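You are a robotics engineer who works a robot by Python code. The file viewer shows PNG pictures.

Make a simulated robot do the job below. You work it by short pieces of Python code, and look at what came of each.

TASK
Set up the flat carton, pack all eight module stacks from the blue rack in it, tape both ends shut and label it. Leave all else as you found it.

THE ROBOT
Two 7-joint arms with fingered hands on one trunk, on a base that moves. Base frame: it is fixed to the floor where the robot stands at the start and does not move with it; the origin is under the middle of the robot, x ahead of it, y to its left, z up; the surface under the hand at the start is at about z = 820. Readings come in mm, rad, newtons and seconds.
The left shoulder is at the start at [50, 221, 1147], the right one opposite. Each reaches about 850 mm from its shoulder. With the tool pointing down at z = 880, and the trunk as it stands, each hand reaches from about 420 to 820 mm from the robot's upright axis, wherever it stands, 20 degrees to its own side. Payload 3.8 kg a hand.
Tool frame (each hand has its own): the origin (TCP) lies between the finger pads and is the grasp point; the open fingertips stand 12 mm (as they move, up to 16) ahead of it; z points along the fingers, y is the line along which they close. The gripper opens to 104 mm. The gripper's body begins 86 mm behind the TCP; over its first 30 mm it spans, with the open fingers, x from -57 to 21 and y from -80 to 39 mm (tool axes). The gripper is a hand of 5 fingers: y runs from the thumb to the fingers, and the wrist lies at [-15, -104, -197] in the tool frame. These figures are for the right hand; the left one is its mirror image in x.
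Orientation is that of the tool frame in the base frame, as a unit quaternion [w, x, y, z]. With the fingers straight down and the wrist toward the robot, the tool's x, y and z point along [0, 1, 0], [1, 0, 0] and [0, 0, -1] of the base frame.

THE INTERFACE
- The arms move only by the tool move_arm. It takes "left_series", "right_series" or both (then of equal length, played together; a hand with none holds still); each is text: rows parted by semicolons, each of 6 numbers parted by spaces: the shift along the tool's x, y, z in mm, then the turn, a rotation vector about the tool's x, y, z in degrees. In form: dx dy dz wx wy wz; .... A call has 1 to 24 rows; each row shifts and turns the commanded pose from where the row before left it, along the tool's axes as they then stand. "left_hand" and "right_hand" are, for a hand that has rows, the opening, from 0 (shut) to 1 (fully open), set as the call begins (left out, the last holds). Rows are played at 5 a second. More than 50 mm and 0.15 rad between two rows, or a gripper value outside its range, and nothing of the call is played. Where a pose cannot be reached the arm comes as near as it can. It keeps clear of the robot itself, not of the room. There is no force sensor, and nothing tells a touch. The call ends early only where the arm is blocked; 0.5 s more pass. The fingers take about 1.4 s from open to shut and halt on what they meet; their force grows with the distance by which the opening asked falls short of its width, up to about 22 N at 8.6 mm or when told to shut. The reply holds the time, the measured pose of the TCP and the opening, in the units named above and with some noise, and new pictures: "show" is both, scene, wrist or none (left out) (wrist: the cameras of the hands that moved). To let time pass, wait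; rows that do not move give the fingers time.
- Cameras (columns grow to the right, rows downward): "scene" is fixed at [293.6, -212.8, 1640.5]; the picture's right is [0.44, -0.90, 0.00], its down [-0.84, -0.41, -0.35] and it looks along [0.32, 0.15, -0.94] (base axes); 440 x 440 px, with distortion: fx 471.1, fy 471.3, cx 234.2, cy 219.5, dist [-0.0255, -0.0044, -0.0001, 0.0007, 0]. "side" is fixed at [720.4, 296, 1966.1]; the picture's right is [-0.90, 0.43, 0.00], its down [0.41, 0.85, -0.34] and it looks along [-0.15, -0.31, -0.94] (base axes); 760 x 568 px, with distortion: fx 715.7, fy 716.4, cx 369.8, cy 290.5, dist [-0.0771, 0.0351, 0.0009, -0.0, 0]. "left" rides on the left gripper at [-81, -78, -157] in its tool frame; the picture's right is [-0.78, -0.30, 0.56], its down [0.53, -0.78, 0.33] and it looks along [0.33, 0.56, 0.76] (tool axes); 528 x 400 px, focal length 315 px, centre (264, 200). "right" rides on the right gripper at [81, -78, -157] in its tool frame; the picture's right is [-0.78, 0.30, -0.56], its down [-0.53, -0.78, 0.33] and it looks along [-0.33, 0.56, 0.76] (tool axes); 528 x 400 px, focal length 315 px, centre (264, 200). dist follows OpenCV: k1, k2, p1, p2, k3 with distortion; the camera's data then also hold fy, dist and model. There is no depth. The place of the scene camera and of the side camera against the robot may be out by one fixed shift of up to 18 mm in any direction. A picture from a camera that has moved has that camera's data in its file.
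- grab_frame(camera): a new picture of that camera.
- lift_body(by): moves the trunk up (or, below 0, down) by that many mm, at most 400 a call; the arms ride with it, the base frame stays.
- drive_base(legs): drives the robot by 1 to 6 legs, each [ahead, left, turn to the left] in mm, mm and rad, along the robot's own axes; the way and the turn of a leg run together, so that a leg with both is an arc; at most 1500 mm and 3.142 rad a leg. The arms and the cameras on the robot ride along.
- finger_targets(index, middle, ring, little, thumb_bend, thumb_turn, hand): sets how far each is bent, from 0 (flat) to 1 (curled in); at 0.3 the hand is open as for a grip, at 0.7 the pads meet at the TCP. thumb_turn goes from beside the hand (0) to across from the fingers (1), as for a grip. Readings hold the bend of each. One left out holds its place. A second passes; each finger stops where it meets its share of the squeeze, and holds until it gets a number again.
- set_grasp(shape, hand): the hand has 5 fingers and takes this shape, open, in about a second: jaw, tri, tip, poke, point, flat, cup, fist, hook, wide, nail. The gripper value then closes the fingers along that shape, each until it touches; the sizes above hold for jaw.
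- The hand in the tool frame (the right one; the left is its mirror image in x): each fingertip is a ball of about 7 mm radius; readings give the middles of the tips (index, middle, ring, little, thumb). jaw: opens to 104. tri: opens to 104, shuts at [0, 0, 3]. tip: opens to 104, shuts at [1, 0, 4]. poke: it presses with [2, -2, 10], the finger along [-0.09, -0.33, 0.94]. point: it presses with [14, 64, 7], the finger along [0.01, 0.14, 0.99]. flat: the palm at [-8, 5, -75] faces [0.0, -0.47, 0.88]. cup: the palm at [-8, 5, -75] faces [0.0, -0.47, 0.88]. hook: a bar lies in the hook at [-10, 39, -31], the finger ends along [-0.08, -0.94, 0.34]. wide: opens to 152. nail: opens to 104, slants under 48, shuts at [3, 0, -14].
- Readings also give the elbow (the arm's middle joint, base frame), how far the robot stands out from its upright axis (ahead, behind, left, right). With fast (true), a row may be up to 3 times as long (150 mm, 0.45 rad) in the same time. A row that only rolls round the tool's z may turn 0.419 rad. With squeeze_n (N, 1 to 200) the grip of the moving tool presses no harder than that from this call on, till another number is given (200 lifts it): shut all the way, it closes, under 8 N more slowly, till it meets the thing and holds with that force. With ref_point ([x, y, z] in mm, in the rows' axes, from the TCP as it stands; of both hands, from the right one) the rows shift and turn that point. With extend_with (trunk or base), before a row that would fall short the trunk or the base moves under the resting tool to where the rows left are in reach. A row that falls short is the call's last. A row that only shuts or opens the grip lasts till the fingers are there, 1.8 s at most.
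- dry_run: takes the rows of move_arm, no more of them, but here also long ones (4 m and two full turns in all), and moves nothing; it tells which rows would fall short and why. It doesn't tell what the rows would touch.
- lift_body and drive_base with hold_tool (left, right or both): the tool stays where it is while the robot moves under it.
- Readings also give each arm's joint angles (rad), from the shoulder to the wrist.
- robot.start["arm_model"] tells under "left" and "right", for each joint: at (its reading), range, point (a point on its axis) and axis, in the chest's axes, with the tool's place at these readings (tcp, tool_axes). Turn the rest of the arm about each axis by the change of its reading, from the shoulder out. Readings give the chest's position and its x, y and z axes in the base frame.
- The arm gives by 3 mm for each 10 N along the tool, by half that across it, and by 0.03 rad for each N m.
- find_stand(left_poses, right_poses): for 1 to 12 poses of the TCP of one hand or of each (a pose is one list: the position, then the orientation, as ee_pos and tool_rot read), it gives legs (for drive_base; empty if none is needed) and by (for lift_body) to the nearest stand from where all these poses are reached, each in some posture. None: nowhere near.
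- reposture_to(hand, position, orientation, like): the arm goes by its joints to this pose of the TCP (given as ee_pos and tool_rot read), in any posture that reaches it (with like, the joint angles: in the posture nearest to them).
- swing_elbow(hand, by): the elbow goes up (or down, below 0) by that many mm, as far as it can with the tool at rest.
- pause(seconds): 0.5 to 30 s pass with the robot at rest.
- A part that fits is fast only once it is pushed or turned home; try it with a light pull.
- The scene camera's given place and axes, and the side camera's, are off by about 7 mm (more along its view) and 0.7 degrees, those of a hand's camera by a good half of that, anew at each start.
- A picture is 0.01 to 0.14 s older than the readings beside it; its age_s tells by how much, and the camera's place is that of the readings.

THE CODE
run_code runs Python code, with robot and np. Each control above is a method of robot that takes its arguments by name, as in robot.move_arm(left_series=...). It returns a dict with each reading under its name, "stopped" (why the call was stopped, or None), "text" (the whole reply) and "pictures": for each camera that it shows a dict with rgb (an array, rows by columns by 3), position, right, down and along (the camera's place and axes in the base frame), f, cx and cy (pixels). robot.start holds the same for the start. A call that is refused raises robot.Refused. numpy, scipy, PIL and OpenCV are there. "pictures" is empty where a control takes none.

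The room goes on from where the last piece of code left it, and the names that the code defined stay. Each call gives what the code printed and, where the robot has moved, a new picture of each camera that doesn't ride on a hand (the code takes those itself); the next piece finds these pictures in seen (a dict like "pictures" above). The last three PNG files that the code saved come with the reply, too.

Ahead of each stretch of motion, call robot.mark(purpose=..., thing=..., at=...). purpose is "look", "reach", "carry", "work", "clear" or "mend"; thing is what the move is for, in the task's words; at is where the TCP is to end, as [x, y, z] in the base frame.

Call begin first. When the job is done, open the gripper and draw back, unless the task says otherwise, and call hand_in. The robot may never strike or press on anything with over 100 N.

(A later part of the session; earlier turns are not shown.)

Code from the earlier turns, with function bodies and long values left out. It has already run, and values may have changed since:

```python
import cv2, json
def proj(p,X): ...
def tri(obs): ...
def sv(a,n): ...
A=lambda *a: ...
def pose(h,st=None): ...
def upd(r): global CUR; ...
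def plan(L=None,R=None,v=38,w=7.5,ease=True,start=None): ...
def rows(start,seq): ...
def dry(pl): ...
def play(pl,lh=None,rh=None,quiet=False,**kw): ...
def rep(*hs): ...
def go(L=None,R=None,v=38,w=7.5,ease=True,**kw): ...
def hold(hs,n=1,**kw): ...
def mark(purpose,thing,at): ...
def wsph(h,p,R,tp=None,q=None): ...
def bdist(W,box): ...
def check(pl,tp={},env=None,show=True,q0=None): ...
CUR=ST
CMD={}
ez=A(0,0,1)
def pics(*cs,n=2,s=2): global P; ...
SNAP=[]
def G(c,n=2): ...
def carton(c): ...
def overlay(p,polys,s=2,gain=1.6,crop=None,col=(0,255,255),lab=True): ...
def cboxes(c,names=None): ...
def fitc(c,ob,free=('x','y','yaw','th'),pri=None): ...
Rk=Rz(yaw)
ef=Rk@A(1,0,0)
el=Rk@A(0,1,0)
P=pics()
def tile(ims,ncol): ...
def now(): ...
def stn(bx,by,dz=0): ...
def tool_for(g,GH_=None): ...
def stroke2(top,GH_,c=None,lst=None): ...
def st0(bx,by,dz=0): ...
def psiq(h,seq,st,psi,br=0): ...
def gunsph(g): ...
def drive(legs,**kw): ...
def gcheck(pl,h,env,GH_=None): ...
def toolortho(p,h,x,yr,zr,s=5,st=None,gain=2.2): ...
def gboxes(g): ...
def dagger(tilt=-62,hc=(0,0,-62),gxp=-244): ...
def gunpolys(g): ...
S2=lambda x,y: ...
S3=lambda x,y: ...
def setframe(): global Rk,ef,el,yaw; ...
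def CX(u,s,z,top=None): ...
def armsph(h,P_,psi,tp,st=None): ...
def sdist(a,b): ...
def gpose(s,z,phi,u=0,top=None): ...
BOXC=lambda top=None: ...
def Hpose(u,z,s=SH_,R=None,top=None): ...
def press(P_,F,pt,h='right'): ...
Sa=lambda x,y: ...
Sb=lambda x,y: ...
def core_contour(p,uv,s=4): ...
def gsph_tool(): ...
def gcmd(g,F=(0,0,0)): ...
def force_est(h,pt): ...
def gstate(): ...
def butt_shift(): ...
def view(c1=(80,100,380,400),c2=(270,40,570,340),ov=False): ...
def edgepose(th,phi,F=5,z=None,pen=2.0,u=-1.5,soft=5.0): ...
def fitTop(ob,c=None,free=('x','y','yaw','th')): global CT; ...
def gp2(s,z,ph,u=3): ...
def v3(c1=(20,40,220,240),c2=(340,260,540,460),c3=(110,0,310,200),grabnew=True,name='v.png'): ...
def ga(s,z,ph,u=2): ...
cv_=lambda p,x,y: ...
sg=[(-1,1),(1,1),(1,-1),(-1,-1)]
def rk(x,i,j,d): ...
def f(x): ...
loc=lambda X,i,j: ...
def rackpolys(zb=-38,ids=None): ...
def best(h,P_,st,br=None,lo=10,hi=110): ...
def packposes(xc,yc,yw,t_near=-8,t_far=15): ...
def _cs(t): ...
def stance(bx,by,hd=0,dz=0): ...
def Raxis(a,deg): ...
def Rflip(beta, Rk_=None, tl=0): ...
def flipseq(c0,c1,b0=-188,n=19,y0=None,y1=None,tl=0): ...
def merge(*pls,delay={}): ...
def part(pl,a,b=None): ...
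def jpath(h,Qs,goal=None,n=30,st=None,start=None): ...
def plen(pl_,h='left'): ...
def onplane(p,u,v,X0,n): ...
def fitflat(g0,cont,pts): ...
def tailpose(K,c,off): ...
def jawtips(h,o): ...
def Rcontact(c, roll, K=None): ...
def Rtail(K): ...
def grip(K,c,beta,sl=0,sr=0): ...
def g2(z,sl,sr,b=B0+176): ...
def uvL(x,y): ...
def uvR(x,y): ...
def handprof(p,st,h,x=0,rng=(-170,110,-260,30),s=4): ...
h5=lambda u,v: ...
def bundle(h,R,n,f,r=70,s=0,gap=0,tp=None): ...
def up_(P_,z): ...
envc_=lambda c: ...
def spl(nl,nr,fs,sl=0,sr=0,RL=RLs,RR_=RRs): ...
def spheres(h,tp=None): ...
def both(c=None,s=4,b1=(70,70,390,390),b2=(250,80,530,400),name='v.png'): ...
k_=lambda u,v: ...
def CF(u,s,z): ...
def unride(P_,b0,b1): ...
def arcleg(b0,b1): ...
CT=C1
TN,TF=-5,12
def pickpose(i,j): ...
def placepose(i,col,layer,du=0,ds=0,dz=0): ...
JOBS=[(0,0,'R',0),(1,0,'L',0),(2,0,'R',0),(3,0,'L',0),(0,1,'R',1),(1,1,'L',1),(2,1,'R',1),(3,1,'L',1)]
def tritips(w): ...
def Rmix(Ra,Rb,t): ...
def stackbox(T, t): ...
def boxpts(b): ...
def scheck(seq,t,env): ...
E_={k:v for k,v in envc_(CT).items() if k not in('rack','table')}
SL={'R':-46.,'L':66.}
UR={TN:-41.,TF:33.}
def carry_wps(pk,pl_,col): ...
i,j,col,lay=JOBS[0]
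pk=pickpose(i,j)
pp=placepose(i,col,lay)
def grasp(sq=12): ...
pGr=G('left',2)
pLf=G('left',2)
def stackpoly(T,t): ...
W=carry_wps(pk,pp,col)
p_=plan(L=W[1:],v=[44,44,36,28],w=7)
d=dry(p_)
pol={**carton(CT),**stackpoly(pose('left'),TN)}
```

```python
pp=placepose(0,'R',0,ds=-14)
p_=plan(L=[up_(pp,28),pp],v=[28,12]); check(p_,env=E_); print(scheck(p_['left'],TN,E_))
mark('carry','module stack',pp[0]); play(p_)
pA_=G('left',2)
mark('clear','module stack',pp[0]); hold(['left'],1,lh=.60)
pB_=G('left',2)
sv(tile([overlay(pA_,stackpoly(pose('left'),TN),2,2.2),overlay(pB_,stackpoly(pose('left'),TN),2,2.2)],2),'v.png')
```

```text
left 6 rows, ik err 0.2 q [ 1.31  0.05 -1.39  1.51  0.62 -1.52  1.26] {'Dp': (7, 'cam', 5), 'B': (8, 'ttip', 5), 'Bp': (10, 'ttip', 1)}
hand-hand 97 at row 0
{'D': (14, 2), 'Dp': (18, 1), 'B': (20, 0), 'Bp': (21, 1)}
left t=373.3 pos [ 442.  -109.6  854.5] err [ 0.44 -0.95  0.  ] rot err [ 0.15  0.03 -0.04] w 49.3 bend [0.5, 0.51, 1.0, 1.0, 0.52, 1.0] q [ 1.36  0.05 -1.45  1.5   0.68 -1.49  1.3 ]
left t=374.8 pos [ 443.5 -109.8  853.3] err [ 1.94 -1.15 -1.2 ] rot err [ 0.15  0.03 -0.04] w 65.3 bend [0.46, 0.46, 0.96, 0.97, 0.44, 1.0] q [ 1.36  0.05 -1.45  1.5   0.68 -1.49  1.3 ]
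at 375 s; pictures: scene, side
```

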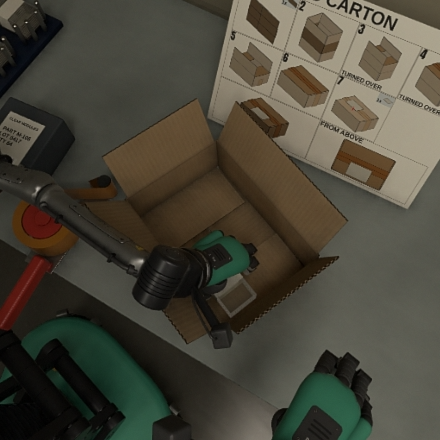

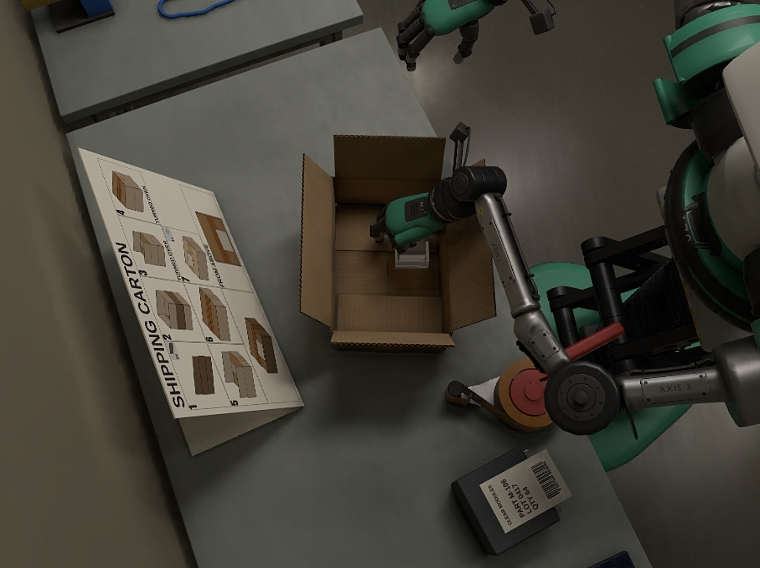

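View /workdir/runs/start0/v.png

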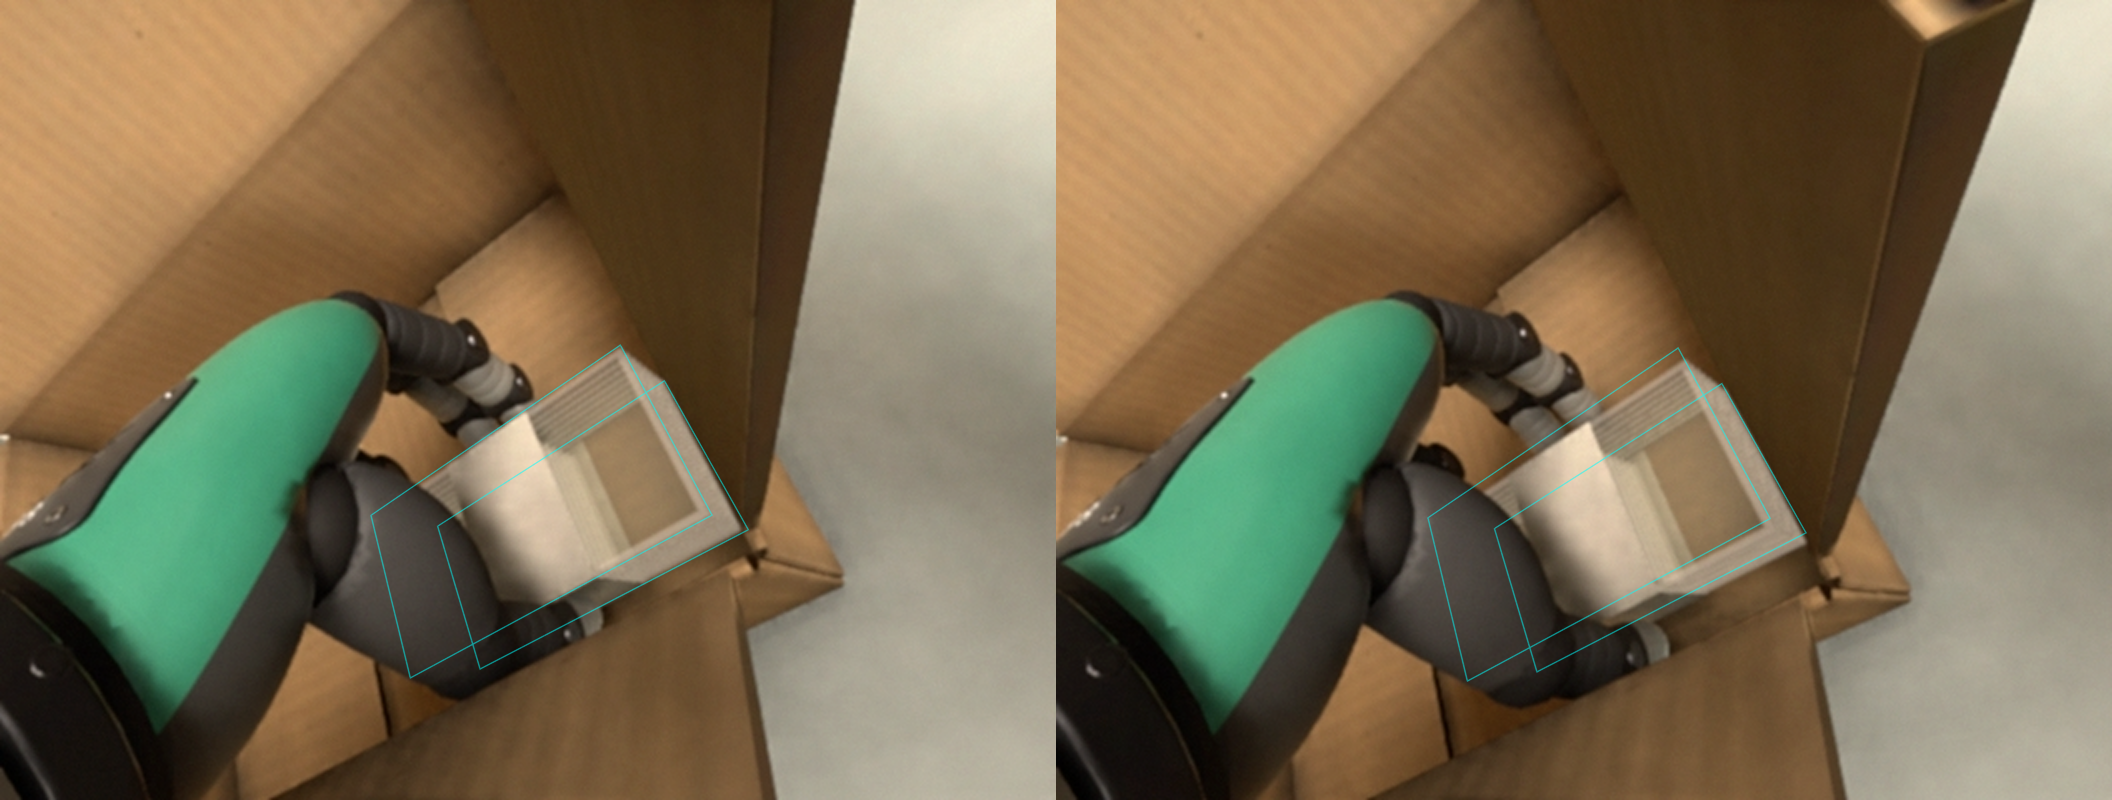

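```python
REF=(CT,{c:[x for x in SNAP if abs(x[0]['time_s']-362)<.7][0][1][c] for c in ('scene','side')})
def trackC(ref=None,free=('x','y','yaw','Ap','Bp','Cp','Dp'),keys=None,rad=14,hw=7,cur=None):
    global CT
    C0,Pr=ref or REF; m=carton(C0); ob=[]; cur=cur or CT; mc=carton(cur)
    for c in ('scene','side'):
        a=Pr[c]['rgb'].astype(np.float32); b=P[c]['rgb'].astype(np.float32)
        for n,i in keys or [(n,i) for n in ('Ap','Bp','Cp','Dp','B','C') for i in (2,3)]:
            uv=proj(Pr[c],m[n][i])[0]; u,v=np.round(uv).astype(int); u2,v2=np.round(proj(P[c],mc[n][i])[0]).astype(int)
            T=a[v-hw:v+hw+1,u-hw:u+hw+1]; Sx=b[v2-hw-rad:v2+hw+rad+1,u2-hw-rad:u2+hw+rad+1]
            if Sx.shape[:2]!=(2*(hw+rad)+1,)*2: continue
            r=cv2.matchTemplate(Sx,T,cv2.TM_CCOEFF_NORMED); y,x=np.unravel_index(r.argmax(),r.shape)
            if r.max()<.85 or not(0<y<2*rad and 0<x<2*rad): continue
            dx=.5*(r[y,x-1]-r[y,x+1])/(r[y,x-1]-2*r[y,x]+r[y,x+1]); dy=.5*(r[y-1,x]-r[y+1,x])/(r[y-1,x]-2*r[y,x]+r[y+1,x])
            ob.append((P[c],n,i,uv[0]-u+u2+x-rad+dx,uv[1]-v+v2+y-rad+dy))
    print(len(ob),'corners',end=' '); CT=fitc(cur,ob,free); setframe()
def ret_wps(pp,col,pk):
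    s_=(pp[0]-CF(0,0,0))@el; u_=(pp[0]-CF(0,0,0))@ef
    a=pp[0].copy(); a[2]=945
    top=CF(u_*.85,s_+(0 if col=='L' else 35),0); top[2]=1005 if col=='L' else 990
    over=CF(u_*.6,195,0); over[2]=1032
    m=over*.5+(pk[0]+A(0,0,50))*.5; m[2]=1000
    return [(a,pp[1]),(top,pp[1]),(over,Rmix(pp[1],pk[1],.15)),(m,Rmix(pp[1],pk[1],.6)),(pk[0]+A(0,-6,52),pk[1]),pk]
def fetch(pp,col,job):
    pk=pickpose(*job[:2]); W=ret_wps(pp,col,pk); p_=plan(L=W,v=[26,40,46,46,42,20],w=7.5)
    check(p_,tp={'left':tritips(64)},env={k:v for k,v in envc_(CT).items() if k not in('rack','table','B','C')}); d=dry(p_)
    if 'every' not in d: print(d); return None
    k=next(i for i,w in enumerate(p_['left']) if w[0][2]>985)+1
    mark('clear','module stack',p_['left'][k-1][0]); play(part(p_,0,k),quiet=True)
    mark('reach','module stack',pk[0]); play(part(p_,k),lh=.72,quiet=True); grasp()
    pics(); trackC(); sv(tile([overlay(P['scene'],{},3,1.8,(70,70,390,390)),overlay(P['side'],{},3,1.8,(250,80,530,400)),overlay(P['left'],rackpolys(-36,[job[:2]]),3,1.8,(120,80,440,400))],3),'v.png')
    return pk
pk=fetch(pp,'R',JOBS[1])
```

```text
left 24 rows, ik err 0.2 q [ 1.09  1.98 -1.32  2.01  1.39 -0.65  0.46] {'Dp': (18, 'cam', 0), 'Bp': (2, 'ttip', 2), 'Ap': (14, 'tip', 9)}
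hand-hand 83 at row 3
left t=382.4 pos [534.5 553.6 872.6] err [-0.92 -1.72 -1.01] rot err [ 0.01 -0.14 -0.11] w 49.1 bend [0.51, 0.51, 0.99, 1.0, 0.51, 1.0] q [ 1.13  1.97 -1.35  2.    1.39 -0.66  0.45]
[[-9.0, 32.0, 4.0], [9.0, 32.0, 5.0], [24.0, -7.0, -61.0], [36.0, -8.0, -67.0], [-0.0, -33.0, 3.0]] None
24 corners fit rms 0.17 t [500.93 -70.67 872.  ] th 88.2 {'x': -3.0, 'y': 0.7, 'yaw': -0.6, 'Ap': 0.0, 'Bp': 0.0, 'Cp': 0.2, 'Dp': 0.1}
yaw -25.4 [500.93 -70.67 872.  ] {'Am': 90, 'Dm': 90, 'Bm': 90, 'Cm': 90, 'Bp': np.float64(-37.749490352009786), 'Cp': np.float64(-27.018404593933152), 'Ap': np.float64(-26.17287100221185), 'Dp': np.float64(-18.078698980000166)} 88.2
at 382 s; pictures: scene, side
```

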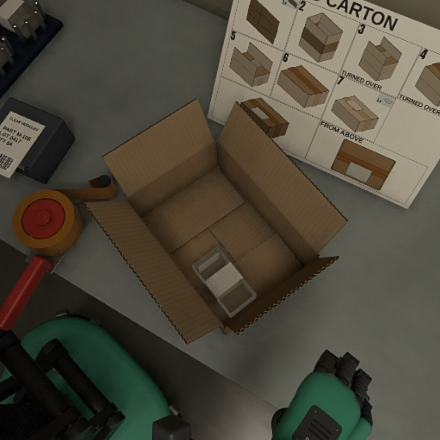

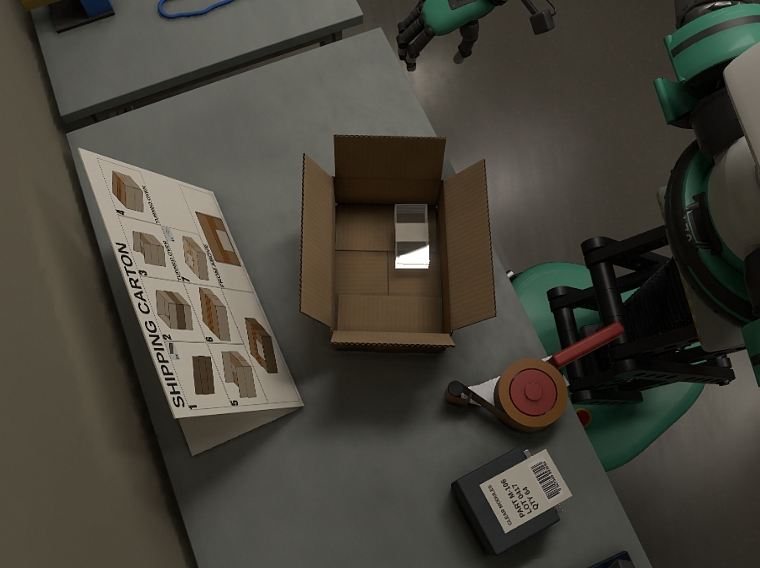

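View /workdir/runs/start0/v.png

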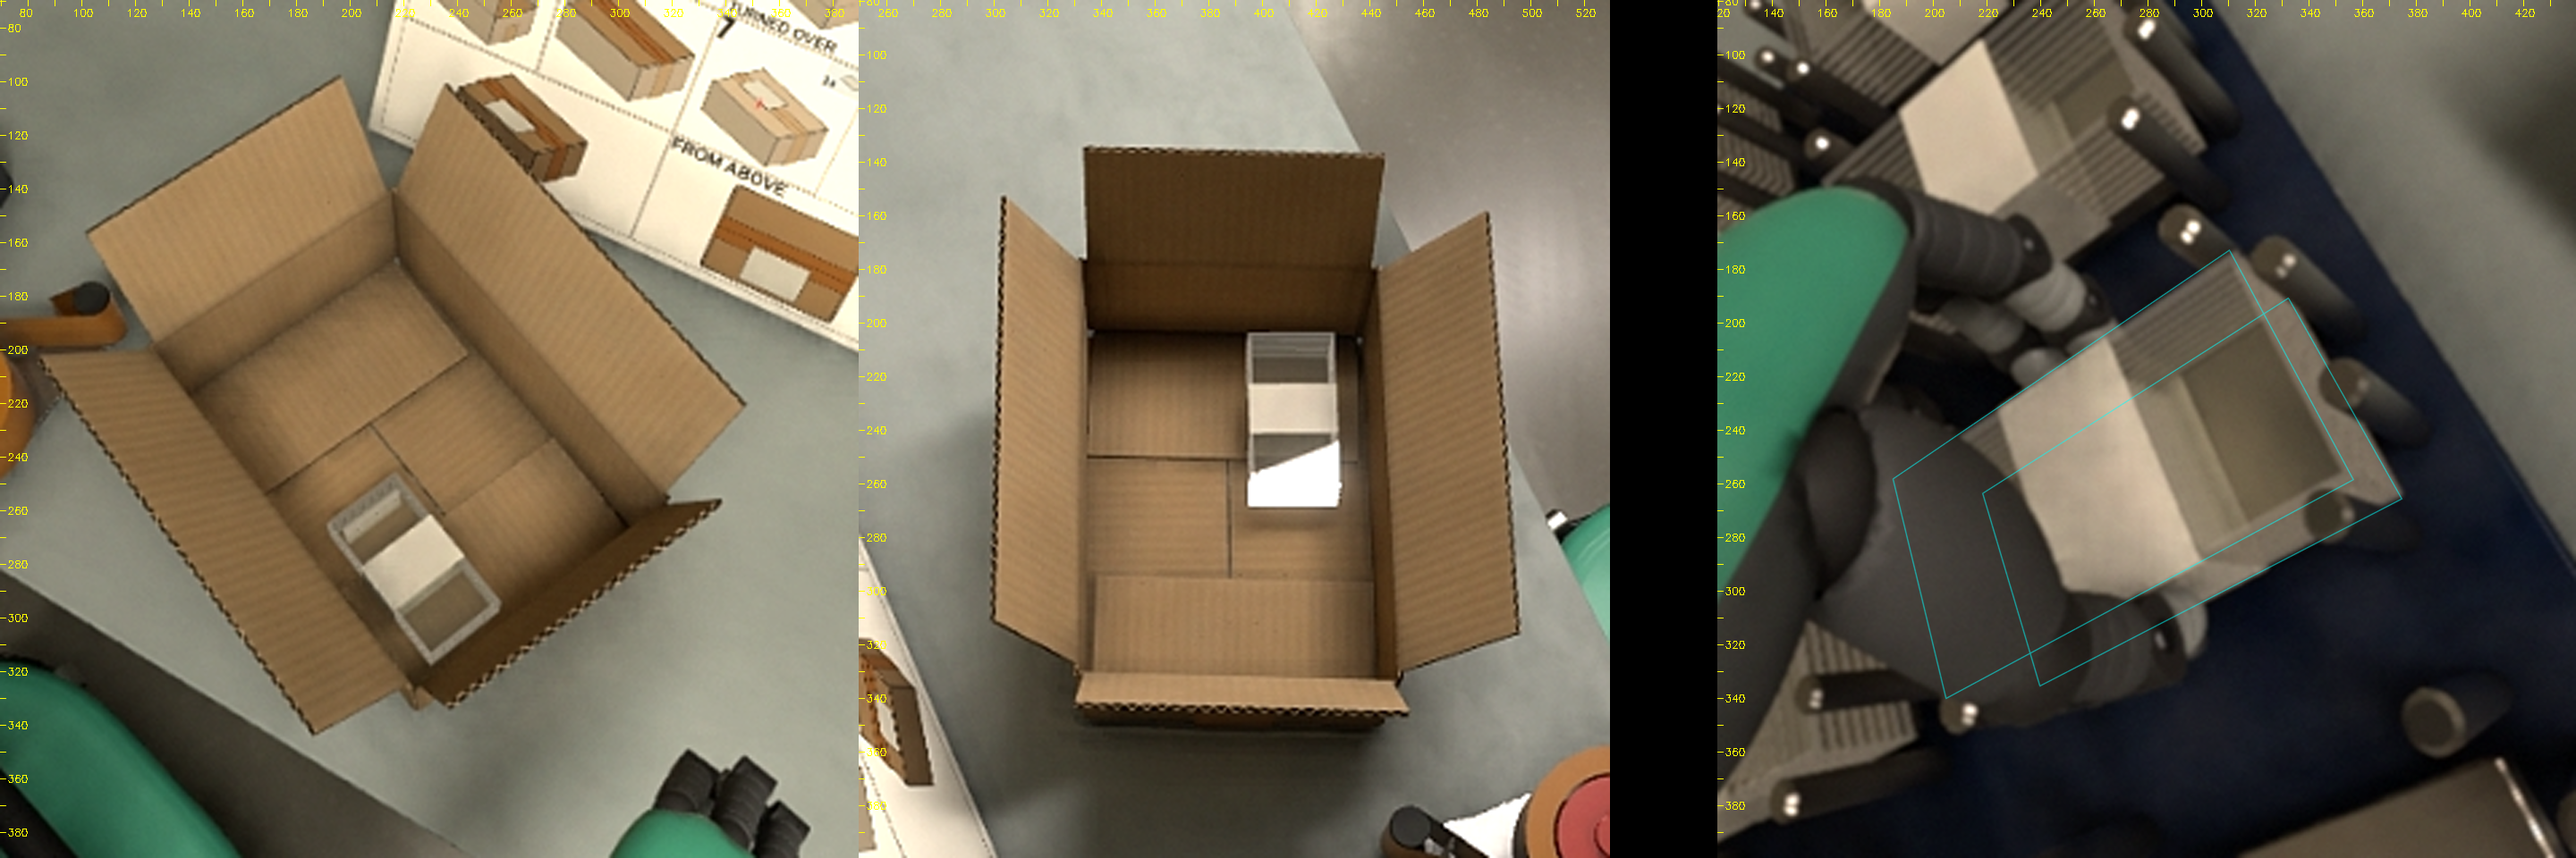

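```python
def bandfit(z0,guess):
    """find the white band's top in scene and side pictures near guess (u,s); returns centre (u,s,z) and yaw"""
    out=[]
    for c in ('scene','side'):
        p=P[c]; us=np.arange(-50,50,.5); ss_=np.arange(-40,40,.5); U,S2_=np.meshgrid(us,ss_)
        X=CF(guess[0],guess[1],z0)+U[...,None]*ef+S2_[...,None]*el; uv=proj(p,X.reshape(-1,3)).astype(np.float32)
        a=cv2.remap(p['rgb'].astype(np.float32),uv[:,0].reshape(U.shape),uv[:,1].reshape(U.shape),cv2.INTER_LINEAR); out.append(a)
    return out
def stackview(z0,name='w.png'):
    ims=[]
    for c in ('scene','side'):
        p=P[c]; k=4; ss_=np.arange(150,-150,-1/k); us=np.arange(110,-110,-1/k); S2_,U=np.meshgrid(ss_,us)
        X=CF(0,0,z0)+U[...,None]*ef+S2_[...,None]*el; uv=proj(p,X.reshape(-1,3)).astype(np.float32)
        a=cv2.remap(np.clip(p['rgb']*1.7,0,255).astype(np.uint8),uv[:,0].reshape(U.shape),uv[:,1].reshape(U.shape),cv2.INTER_CUBIC)
        for u in range(-100,101,20):
            cv2.putText(a,str(u),(0,(110-u)*k+4),0,.45,(255,255,0),1)
            for s_ in range(-140,141,20): cv2.drawMarker(a,((150-s_)*k,(110-u)*k),(0,255,255),cv2.MARKER_CROSS,5,1)
        for s_ in range(-140,141,20): cv2.putText(a,str(s_),((150-s_)*k-12,12),0,.45,(255,255,0),1)
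        ims.append(a)
    sv(tile(ims,2),name)
for a,b in [((205,281),(428,240.5)),((229.5,261.5),(394.5,241)),((242,275),(394.5,222.5)),((217,295),(427.5,222.5))]:
    X,e=tri([(P['scene'],*k_(*a)),(P['side'],*k_(*b))]); print(((X-CF(0,0,0))@Rk).round(1),np.round(e,1))
def deliver(pk,job,op=.57,**kw):
    i,j,col,lay=job; t=TN if i<2 else TF; pp=placepose(i,col,lay,**kw)
    W=carry_wps(pk,pp,col); W=W+([up_(pp,26)] if W[-1][0][2]-pp[0][2]>45 else [])+[pp]
    p_=plan(L=W,v=[22,44,44,36,30]+[26,12][7-len(W):],w=7)
    E2={k:v for k,v in envc_(CT).items() if k not in('rack','table')}; check(p_,env=E2); print(scheck(p_['left'],t,E2)); d=dry(p_)
    if 'every' not in d: print(d); return None
    mark('carry','module stack',pp[0]); play(p_)
    global pA_,pB_
    pA_=G('left',1); mark('clear','module stack',pp[0]); hold(['left'],1,lh=op); pB_=G('left',1)
    sv(tile([overlay(pA_,stackpoly(pose('left'),t),2,2.2),overlay(pB_,stackpoly(pose('left'),t),2,2.2)],2),'x.png')
    return pp
pp=deliver(pk,JOBS[1],ds=-2,dz=-1)
```

```text
[-66.7 -42.8  44.2] [0.4 0.4]
[-12.4 -42.   43.2] [2.2 2.2]
[-12.1 -73.9  48.1] [1.3 1.3]
[-66.2 -74.2  47.9] [0.1 0.1]
left 26 rows, ik err 0.2 q [ 1.18  0.42 -1.25  1.8   0.61 -1.5   1.1 ] {'B': (8, 'ttip', 25), 'Bp': (10, 'ttip', 21), 'A': (10, 'finger', 25), 'Ap': (10, 'finger', 25)}
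hand-hand 160 at row 17
{'B': (20, 20), 'Bp': (21, 21), 'A': (13, 25), 'Ap': (13, 21)}
left t=388.5 pos [492.8   5.9 855.2] err [1.39 1.16 1.7 ] rot err [ 0.03 -0.02 -0.07] w 48.1 bend [0.51, 0.51, 1.0, 1.0, 0.52, 1.0] q [ 1.27  0.45 -1.34  1.81  0.68 -1.46  1.16]
left t=390.0 pos [491.9   5.9 853.9] err [0.49 1.16 0.4 ] rot err [ 0.09 -0.12  0.02] w 61.2 bend [0.47, 0.47, 1.0, 1.0, 0.46, 0.99] q [ 1.27  0.45 -1.35  1.81  0.68 -1.46  1.16]
at 390 s; pictures: scene, side
```

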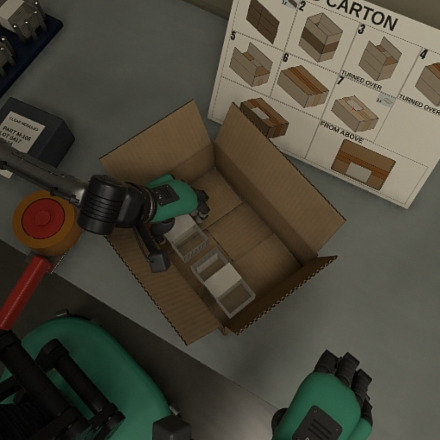

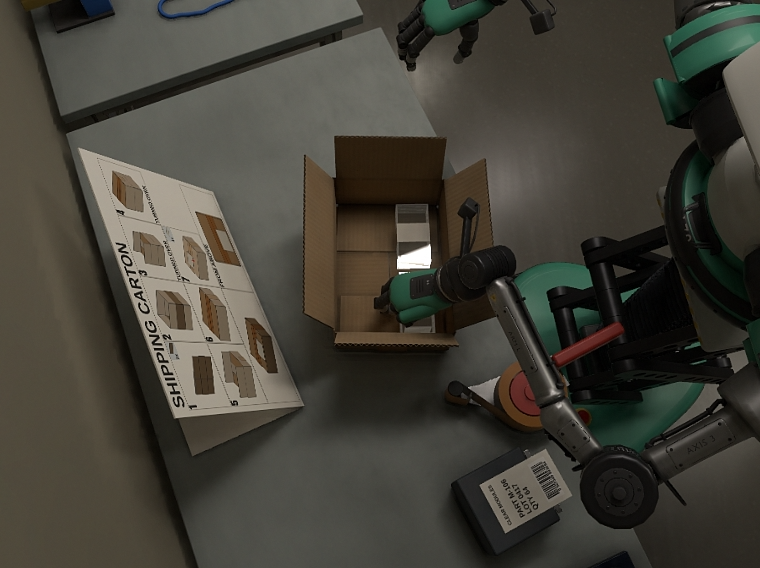

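```python
def ret_wps(pp,col,pk):
    s_=(pp[0]-CF(0,0,0))@el; u_=(pp[0]-CF(0,0,0))@ef
    a0=pp[0]+ez*30
    a=pp[0]-ef*u_*.12; a[2]=950
    top=CF(u_*.7,s_+(0 if col=='L' else 35),0); top[2]=1008 if col=='L' else 992
    over=CF(u_*.5,195,0); over[2]=1034
    m=over*.5+(pk[0]+A(0,0,50))*.5; m[2]=1000
    return [(a0,pp[1]),(a,pp[1]),(top,pp[1]),(over,Rmix(pp[1],pk[1],.15)),(m,Rmix(pp[1],pk[1],.6)),(pk[0]+A(0,-6,52),pk[1]),pk]
def fetch(pp,col,job):
    pk=pickpose(*job[:2]); W=ret_wps(pp,col,pk); p_=plan(L=W,v=[22,34,40,46,46,42,20],w=7.5)
    check(p_,tp={'left':tritips(60)},env={k:v for k,v in envc_(CT).items() if k not in('rack','table','B','C')}); d=dry(p_)
    if 'every' not in d: print(d); return None
    k=next(i for i,w in enumerate(p_['left']) if w[0][2]>985)+1
    mark('clear','module stack',p_['left'][k-1][0]); play(part(p_,0,k),quiet=True)
    mark('reach','module stack',pk[0]); play(part(p_,k),lh=.72,quiet=True); grasp()
    pics(); trackC(); stackview(46 if job[3]==0 or job[:2]==(0,1) else 82); sv(overlay(P['left'],rackpolys(-36,[job[:2]]),2,1.8),'v.png')
    return pk
pk=fetch(pp,'L',JOBS[2])
```

```text
left 22 rows, ik err 0.3 q [ 0.96  1.78 -1.23  1.81  1.01 -0.38  0.78] {'Bp': (7, 'ttip', 2), 'A': (12, 'finger', 0), 'Ap': (12, 'finger', 0)}
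hand-hand 167 at row 4
left t=397.0 pos [642.2 550.8 872.2] err [1.59 1.69 0.59] rot err [ 0.19 -0.18 -0.02] w 52.4 bend [0.51, 0.52, 0.95, 0.96, 0.48, 1.0] q [ 1.03  1.77 -1.29  1.81  0.99 -0.4   0.78]
[[-9.0, 31.0, 4.0], [9.0, 31.0, 5.0], [25.0, -7.0, -56.0], [36.0, -8.0, -61.0], [-0.0, -37.0, 4.0]] None
21 corners fit rms 0.18 t [497.67 -67.9  872.  ] th 88.2 {'x': -3.3, 'y': 2.8, 'yaw': 1.1, 'Ap': 0.1, 'Bp': -0.1, 'Cp': 0.0, 'Dp': -0.1}
yaw -24.4 [497.67 -67.9  872.  ] {'Am': 90, 'Dm': 90, 'Bm': 90, 'Cm': 90, 'Bp': np.float64(-37.82476578103106), 'Cp': np.float64(-26.98389872788659), 'Ap': np.float64(-26.107397583044), 'Dp': np.float64(-18.15987876621803)} 88.2
at 397 s; pictures: scene, side, v.png
```

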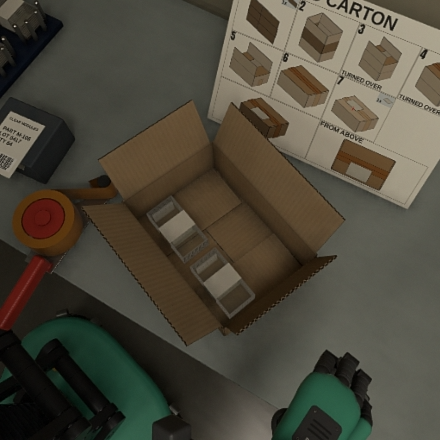

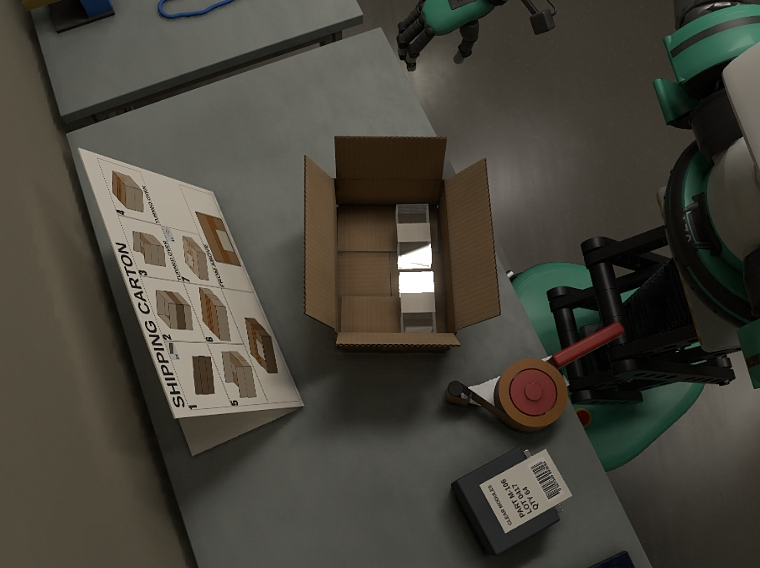

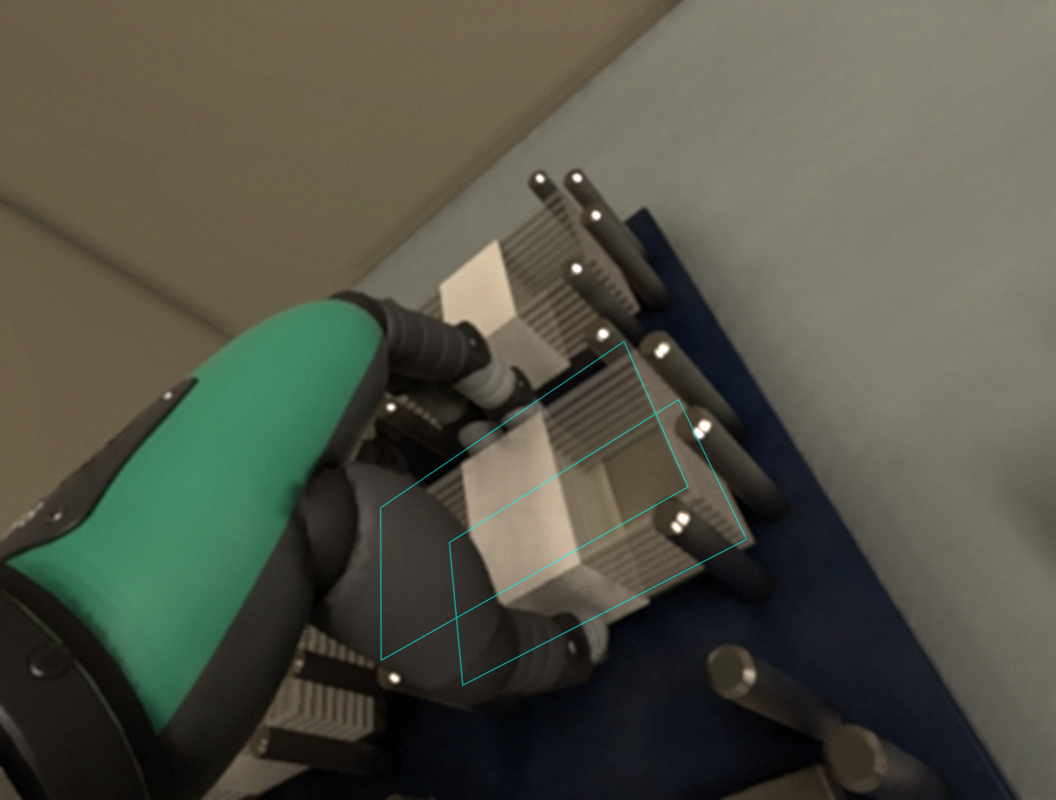

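View /workdir/runs/start0/w.png

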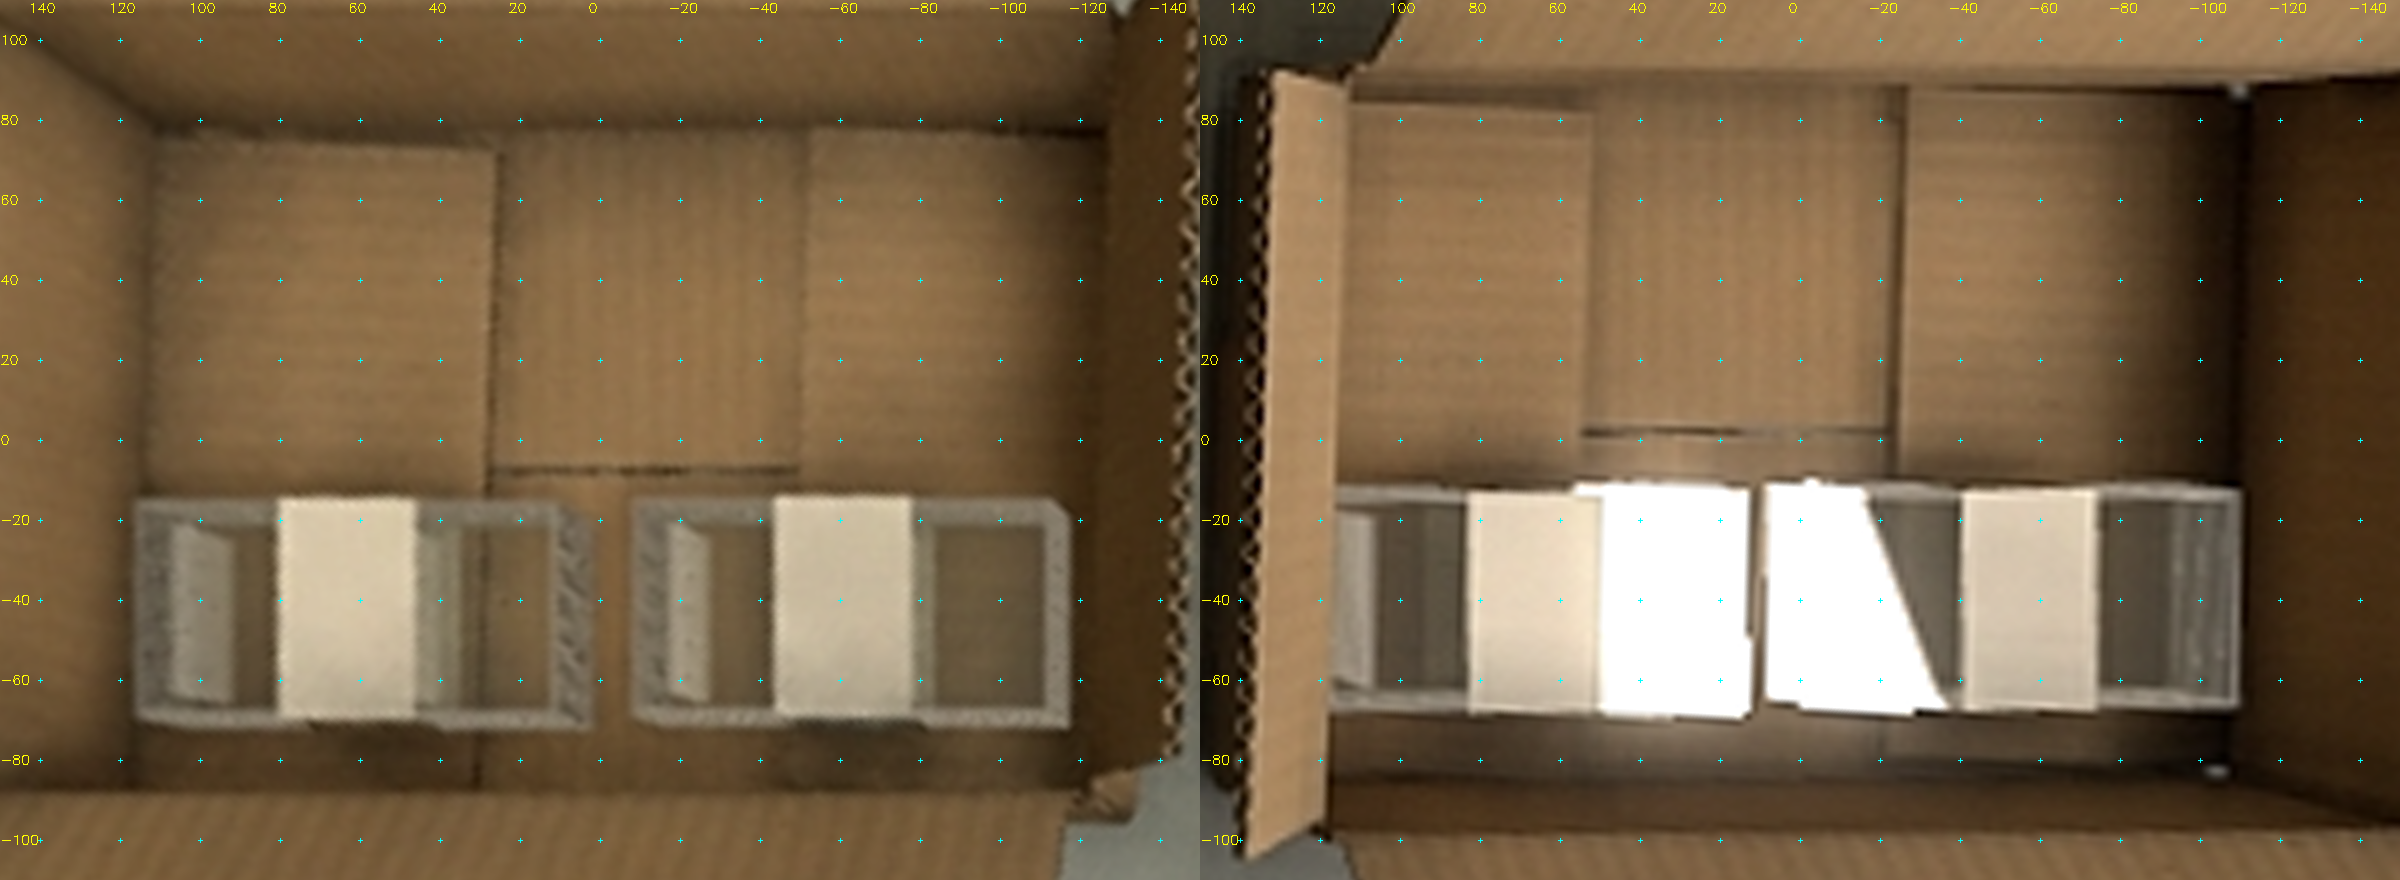

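```python
UR[TF]=37.5; SL['R']=-46
pp_=placepose(2,'R',0); W,N=wsph('left',*pp_); 
for n,b in cboxes(CT).items():
    d=bdist(W,b); 
    if d.min()<15: print(n,round(d.min()),N[d.argmin()])
cam=pp_[0]+pp_[1]@A(-81,-78,-157); print((cam-CF(0,0,0))@Rk)
pp=deliver(pk,JOBS[2],op=.58,dz=-1,ds=2)
```

```text
C -4 finger
Cp 7 finger
Cm 11 ttip
Dp 1 cam
Dm 8 ttip
Bp -3 wrist
Bm 11 ttip
[ -71.44 -127.    169.85]
left 28 rows, ik err 0.2 q [ 1.27  0.08 -1.43  1.45  0.3  -1.33  1.3 ] {'C': (-4, 'finger', 27), 'Cp': (-1, 'finger', 24), 'Dp': (3, 'cam', 27), 'B': (30, 'flange', 27), 'Bp': (-4, 'wrist', 27), 'Ap': (27, 'ttip', 14)}
hand-hand 97 at row 21
{'C': (24, 27), 'Cp': (24, 23), 'Ap': (20, 15)}
left t=403.5 pos [ 513.9 -124.3  851.4] err [ 0.21 -0.85 -0.1 ] rot err [-0.2  -0.16  0.12] w 48.6 bend [0.52, 0.52, 1.0, 1.0, 0.51, 1.0] q [ 1.31  0.08 -1.47  1.44  0.33 -1.32  1.34]
left t=404.7 pos [ 516.2 -124.6  851.6] err [ 2.51 -1.15  0.1 ] rot err [-0.04 -0.2   0.14] w 62.1 bend [0.48, 0.47, 1.0, 1.0, 0.45, 0.99] q [ 1.31  0.08 -1.47  1.44  0.33 -1.32  1.33]
at 405 s; pictures: scene, side
```

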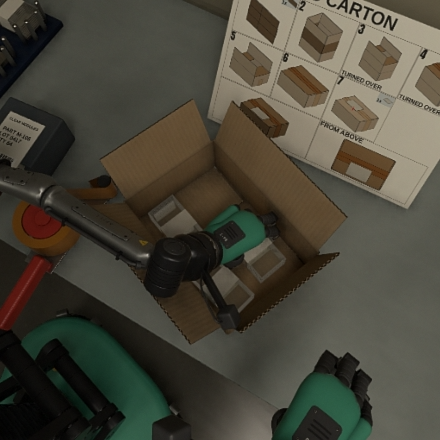

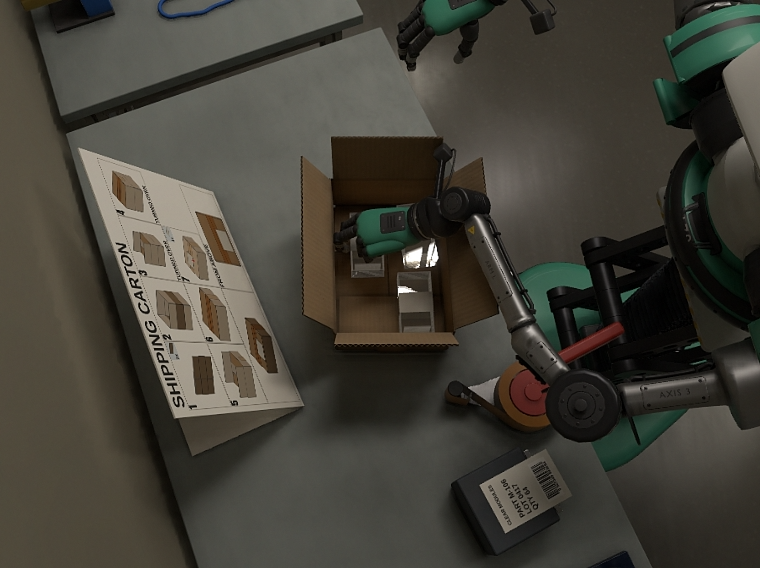

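```python
pk=fetch(pp,'R',JOBS[3])
```

```text
left 24 rows, ik err 0.2 q [ 1.    1.4  -1.04  1.36  1.23 -0.55  0.35] {'Cp': (-6, 'finger', 1), 'Dp': (7, 'cam', 0), 'Bp': (5, 'wrist', 0), 'Ap': (18, 'ttip', 8)}
hand-hand 98 at row 3
left t=412.6 pos [743.9 542.6 871.8] err [-1.91 -0.31  0.19] rot err [ 0.03 -0.18 -0.04] w 50.7 bend [0.51, 0.51, 0.97, 0.98, 0.5, 1.0] q [ 1.01  1.4  -1.06  1.36  1.23 -0.54  0.36]
[[-8.0, 33.0, 4.0], [9.0, 32.0, 5.0], [25.0, -7.0, -58.0], [36.0, -8.0, -64.0], [-0.0, -34.0, 3.0]] None
22 corners fit rms 0.17 t [501.68 -69.87 872.  ] th 88.2 {'x': 4.0, 'y': -2.0, 'yaw': 0.7, 'Ap': 0.2, 'Bp': 0.2, 'Cp': 0.0, 'Dp': 0.0}
yaw -23.6 [501.68 -69.87 872.  ] {'Am': 90, 'Dm': 90, 'Bm': 90, 'Cm': 90, 'Bp': np.float64(-37.57870906090106), 'Cp': np.float64(-26.951197411491957), 'Ap': np.float64(-25.94829337504441), 'Dp': np.float64(-18.119499020851286)} 88.2
at 413 s; pictures: scene, side, v.png
```

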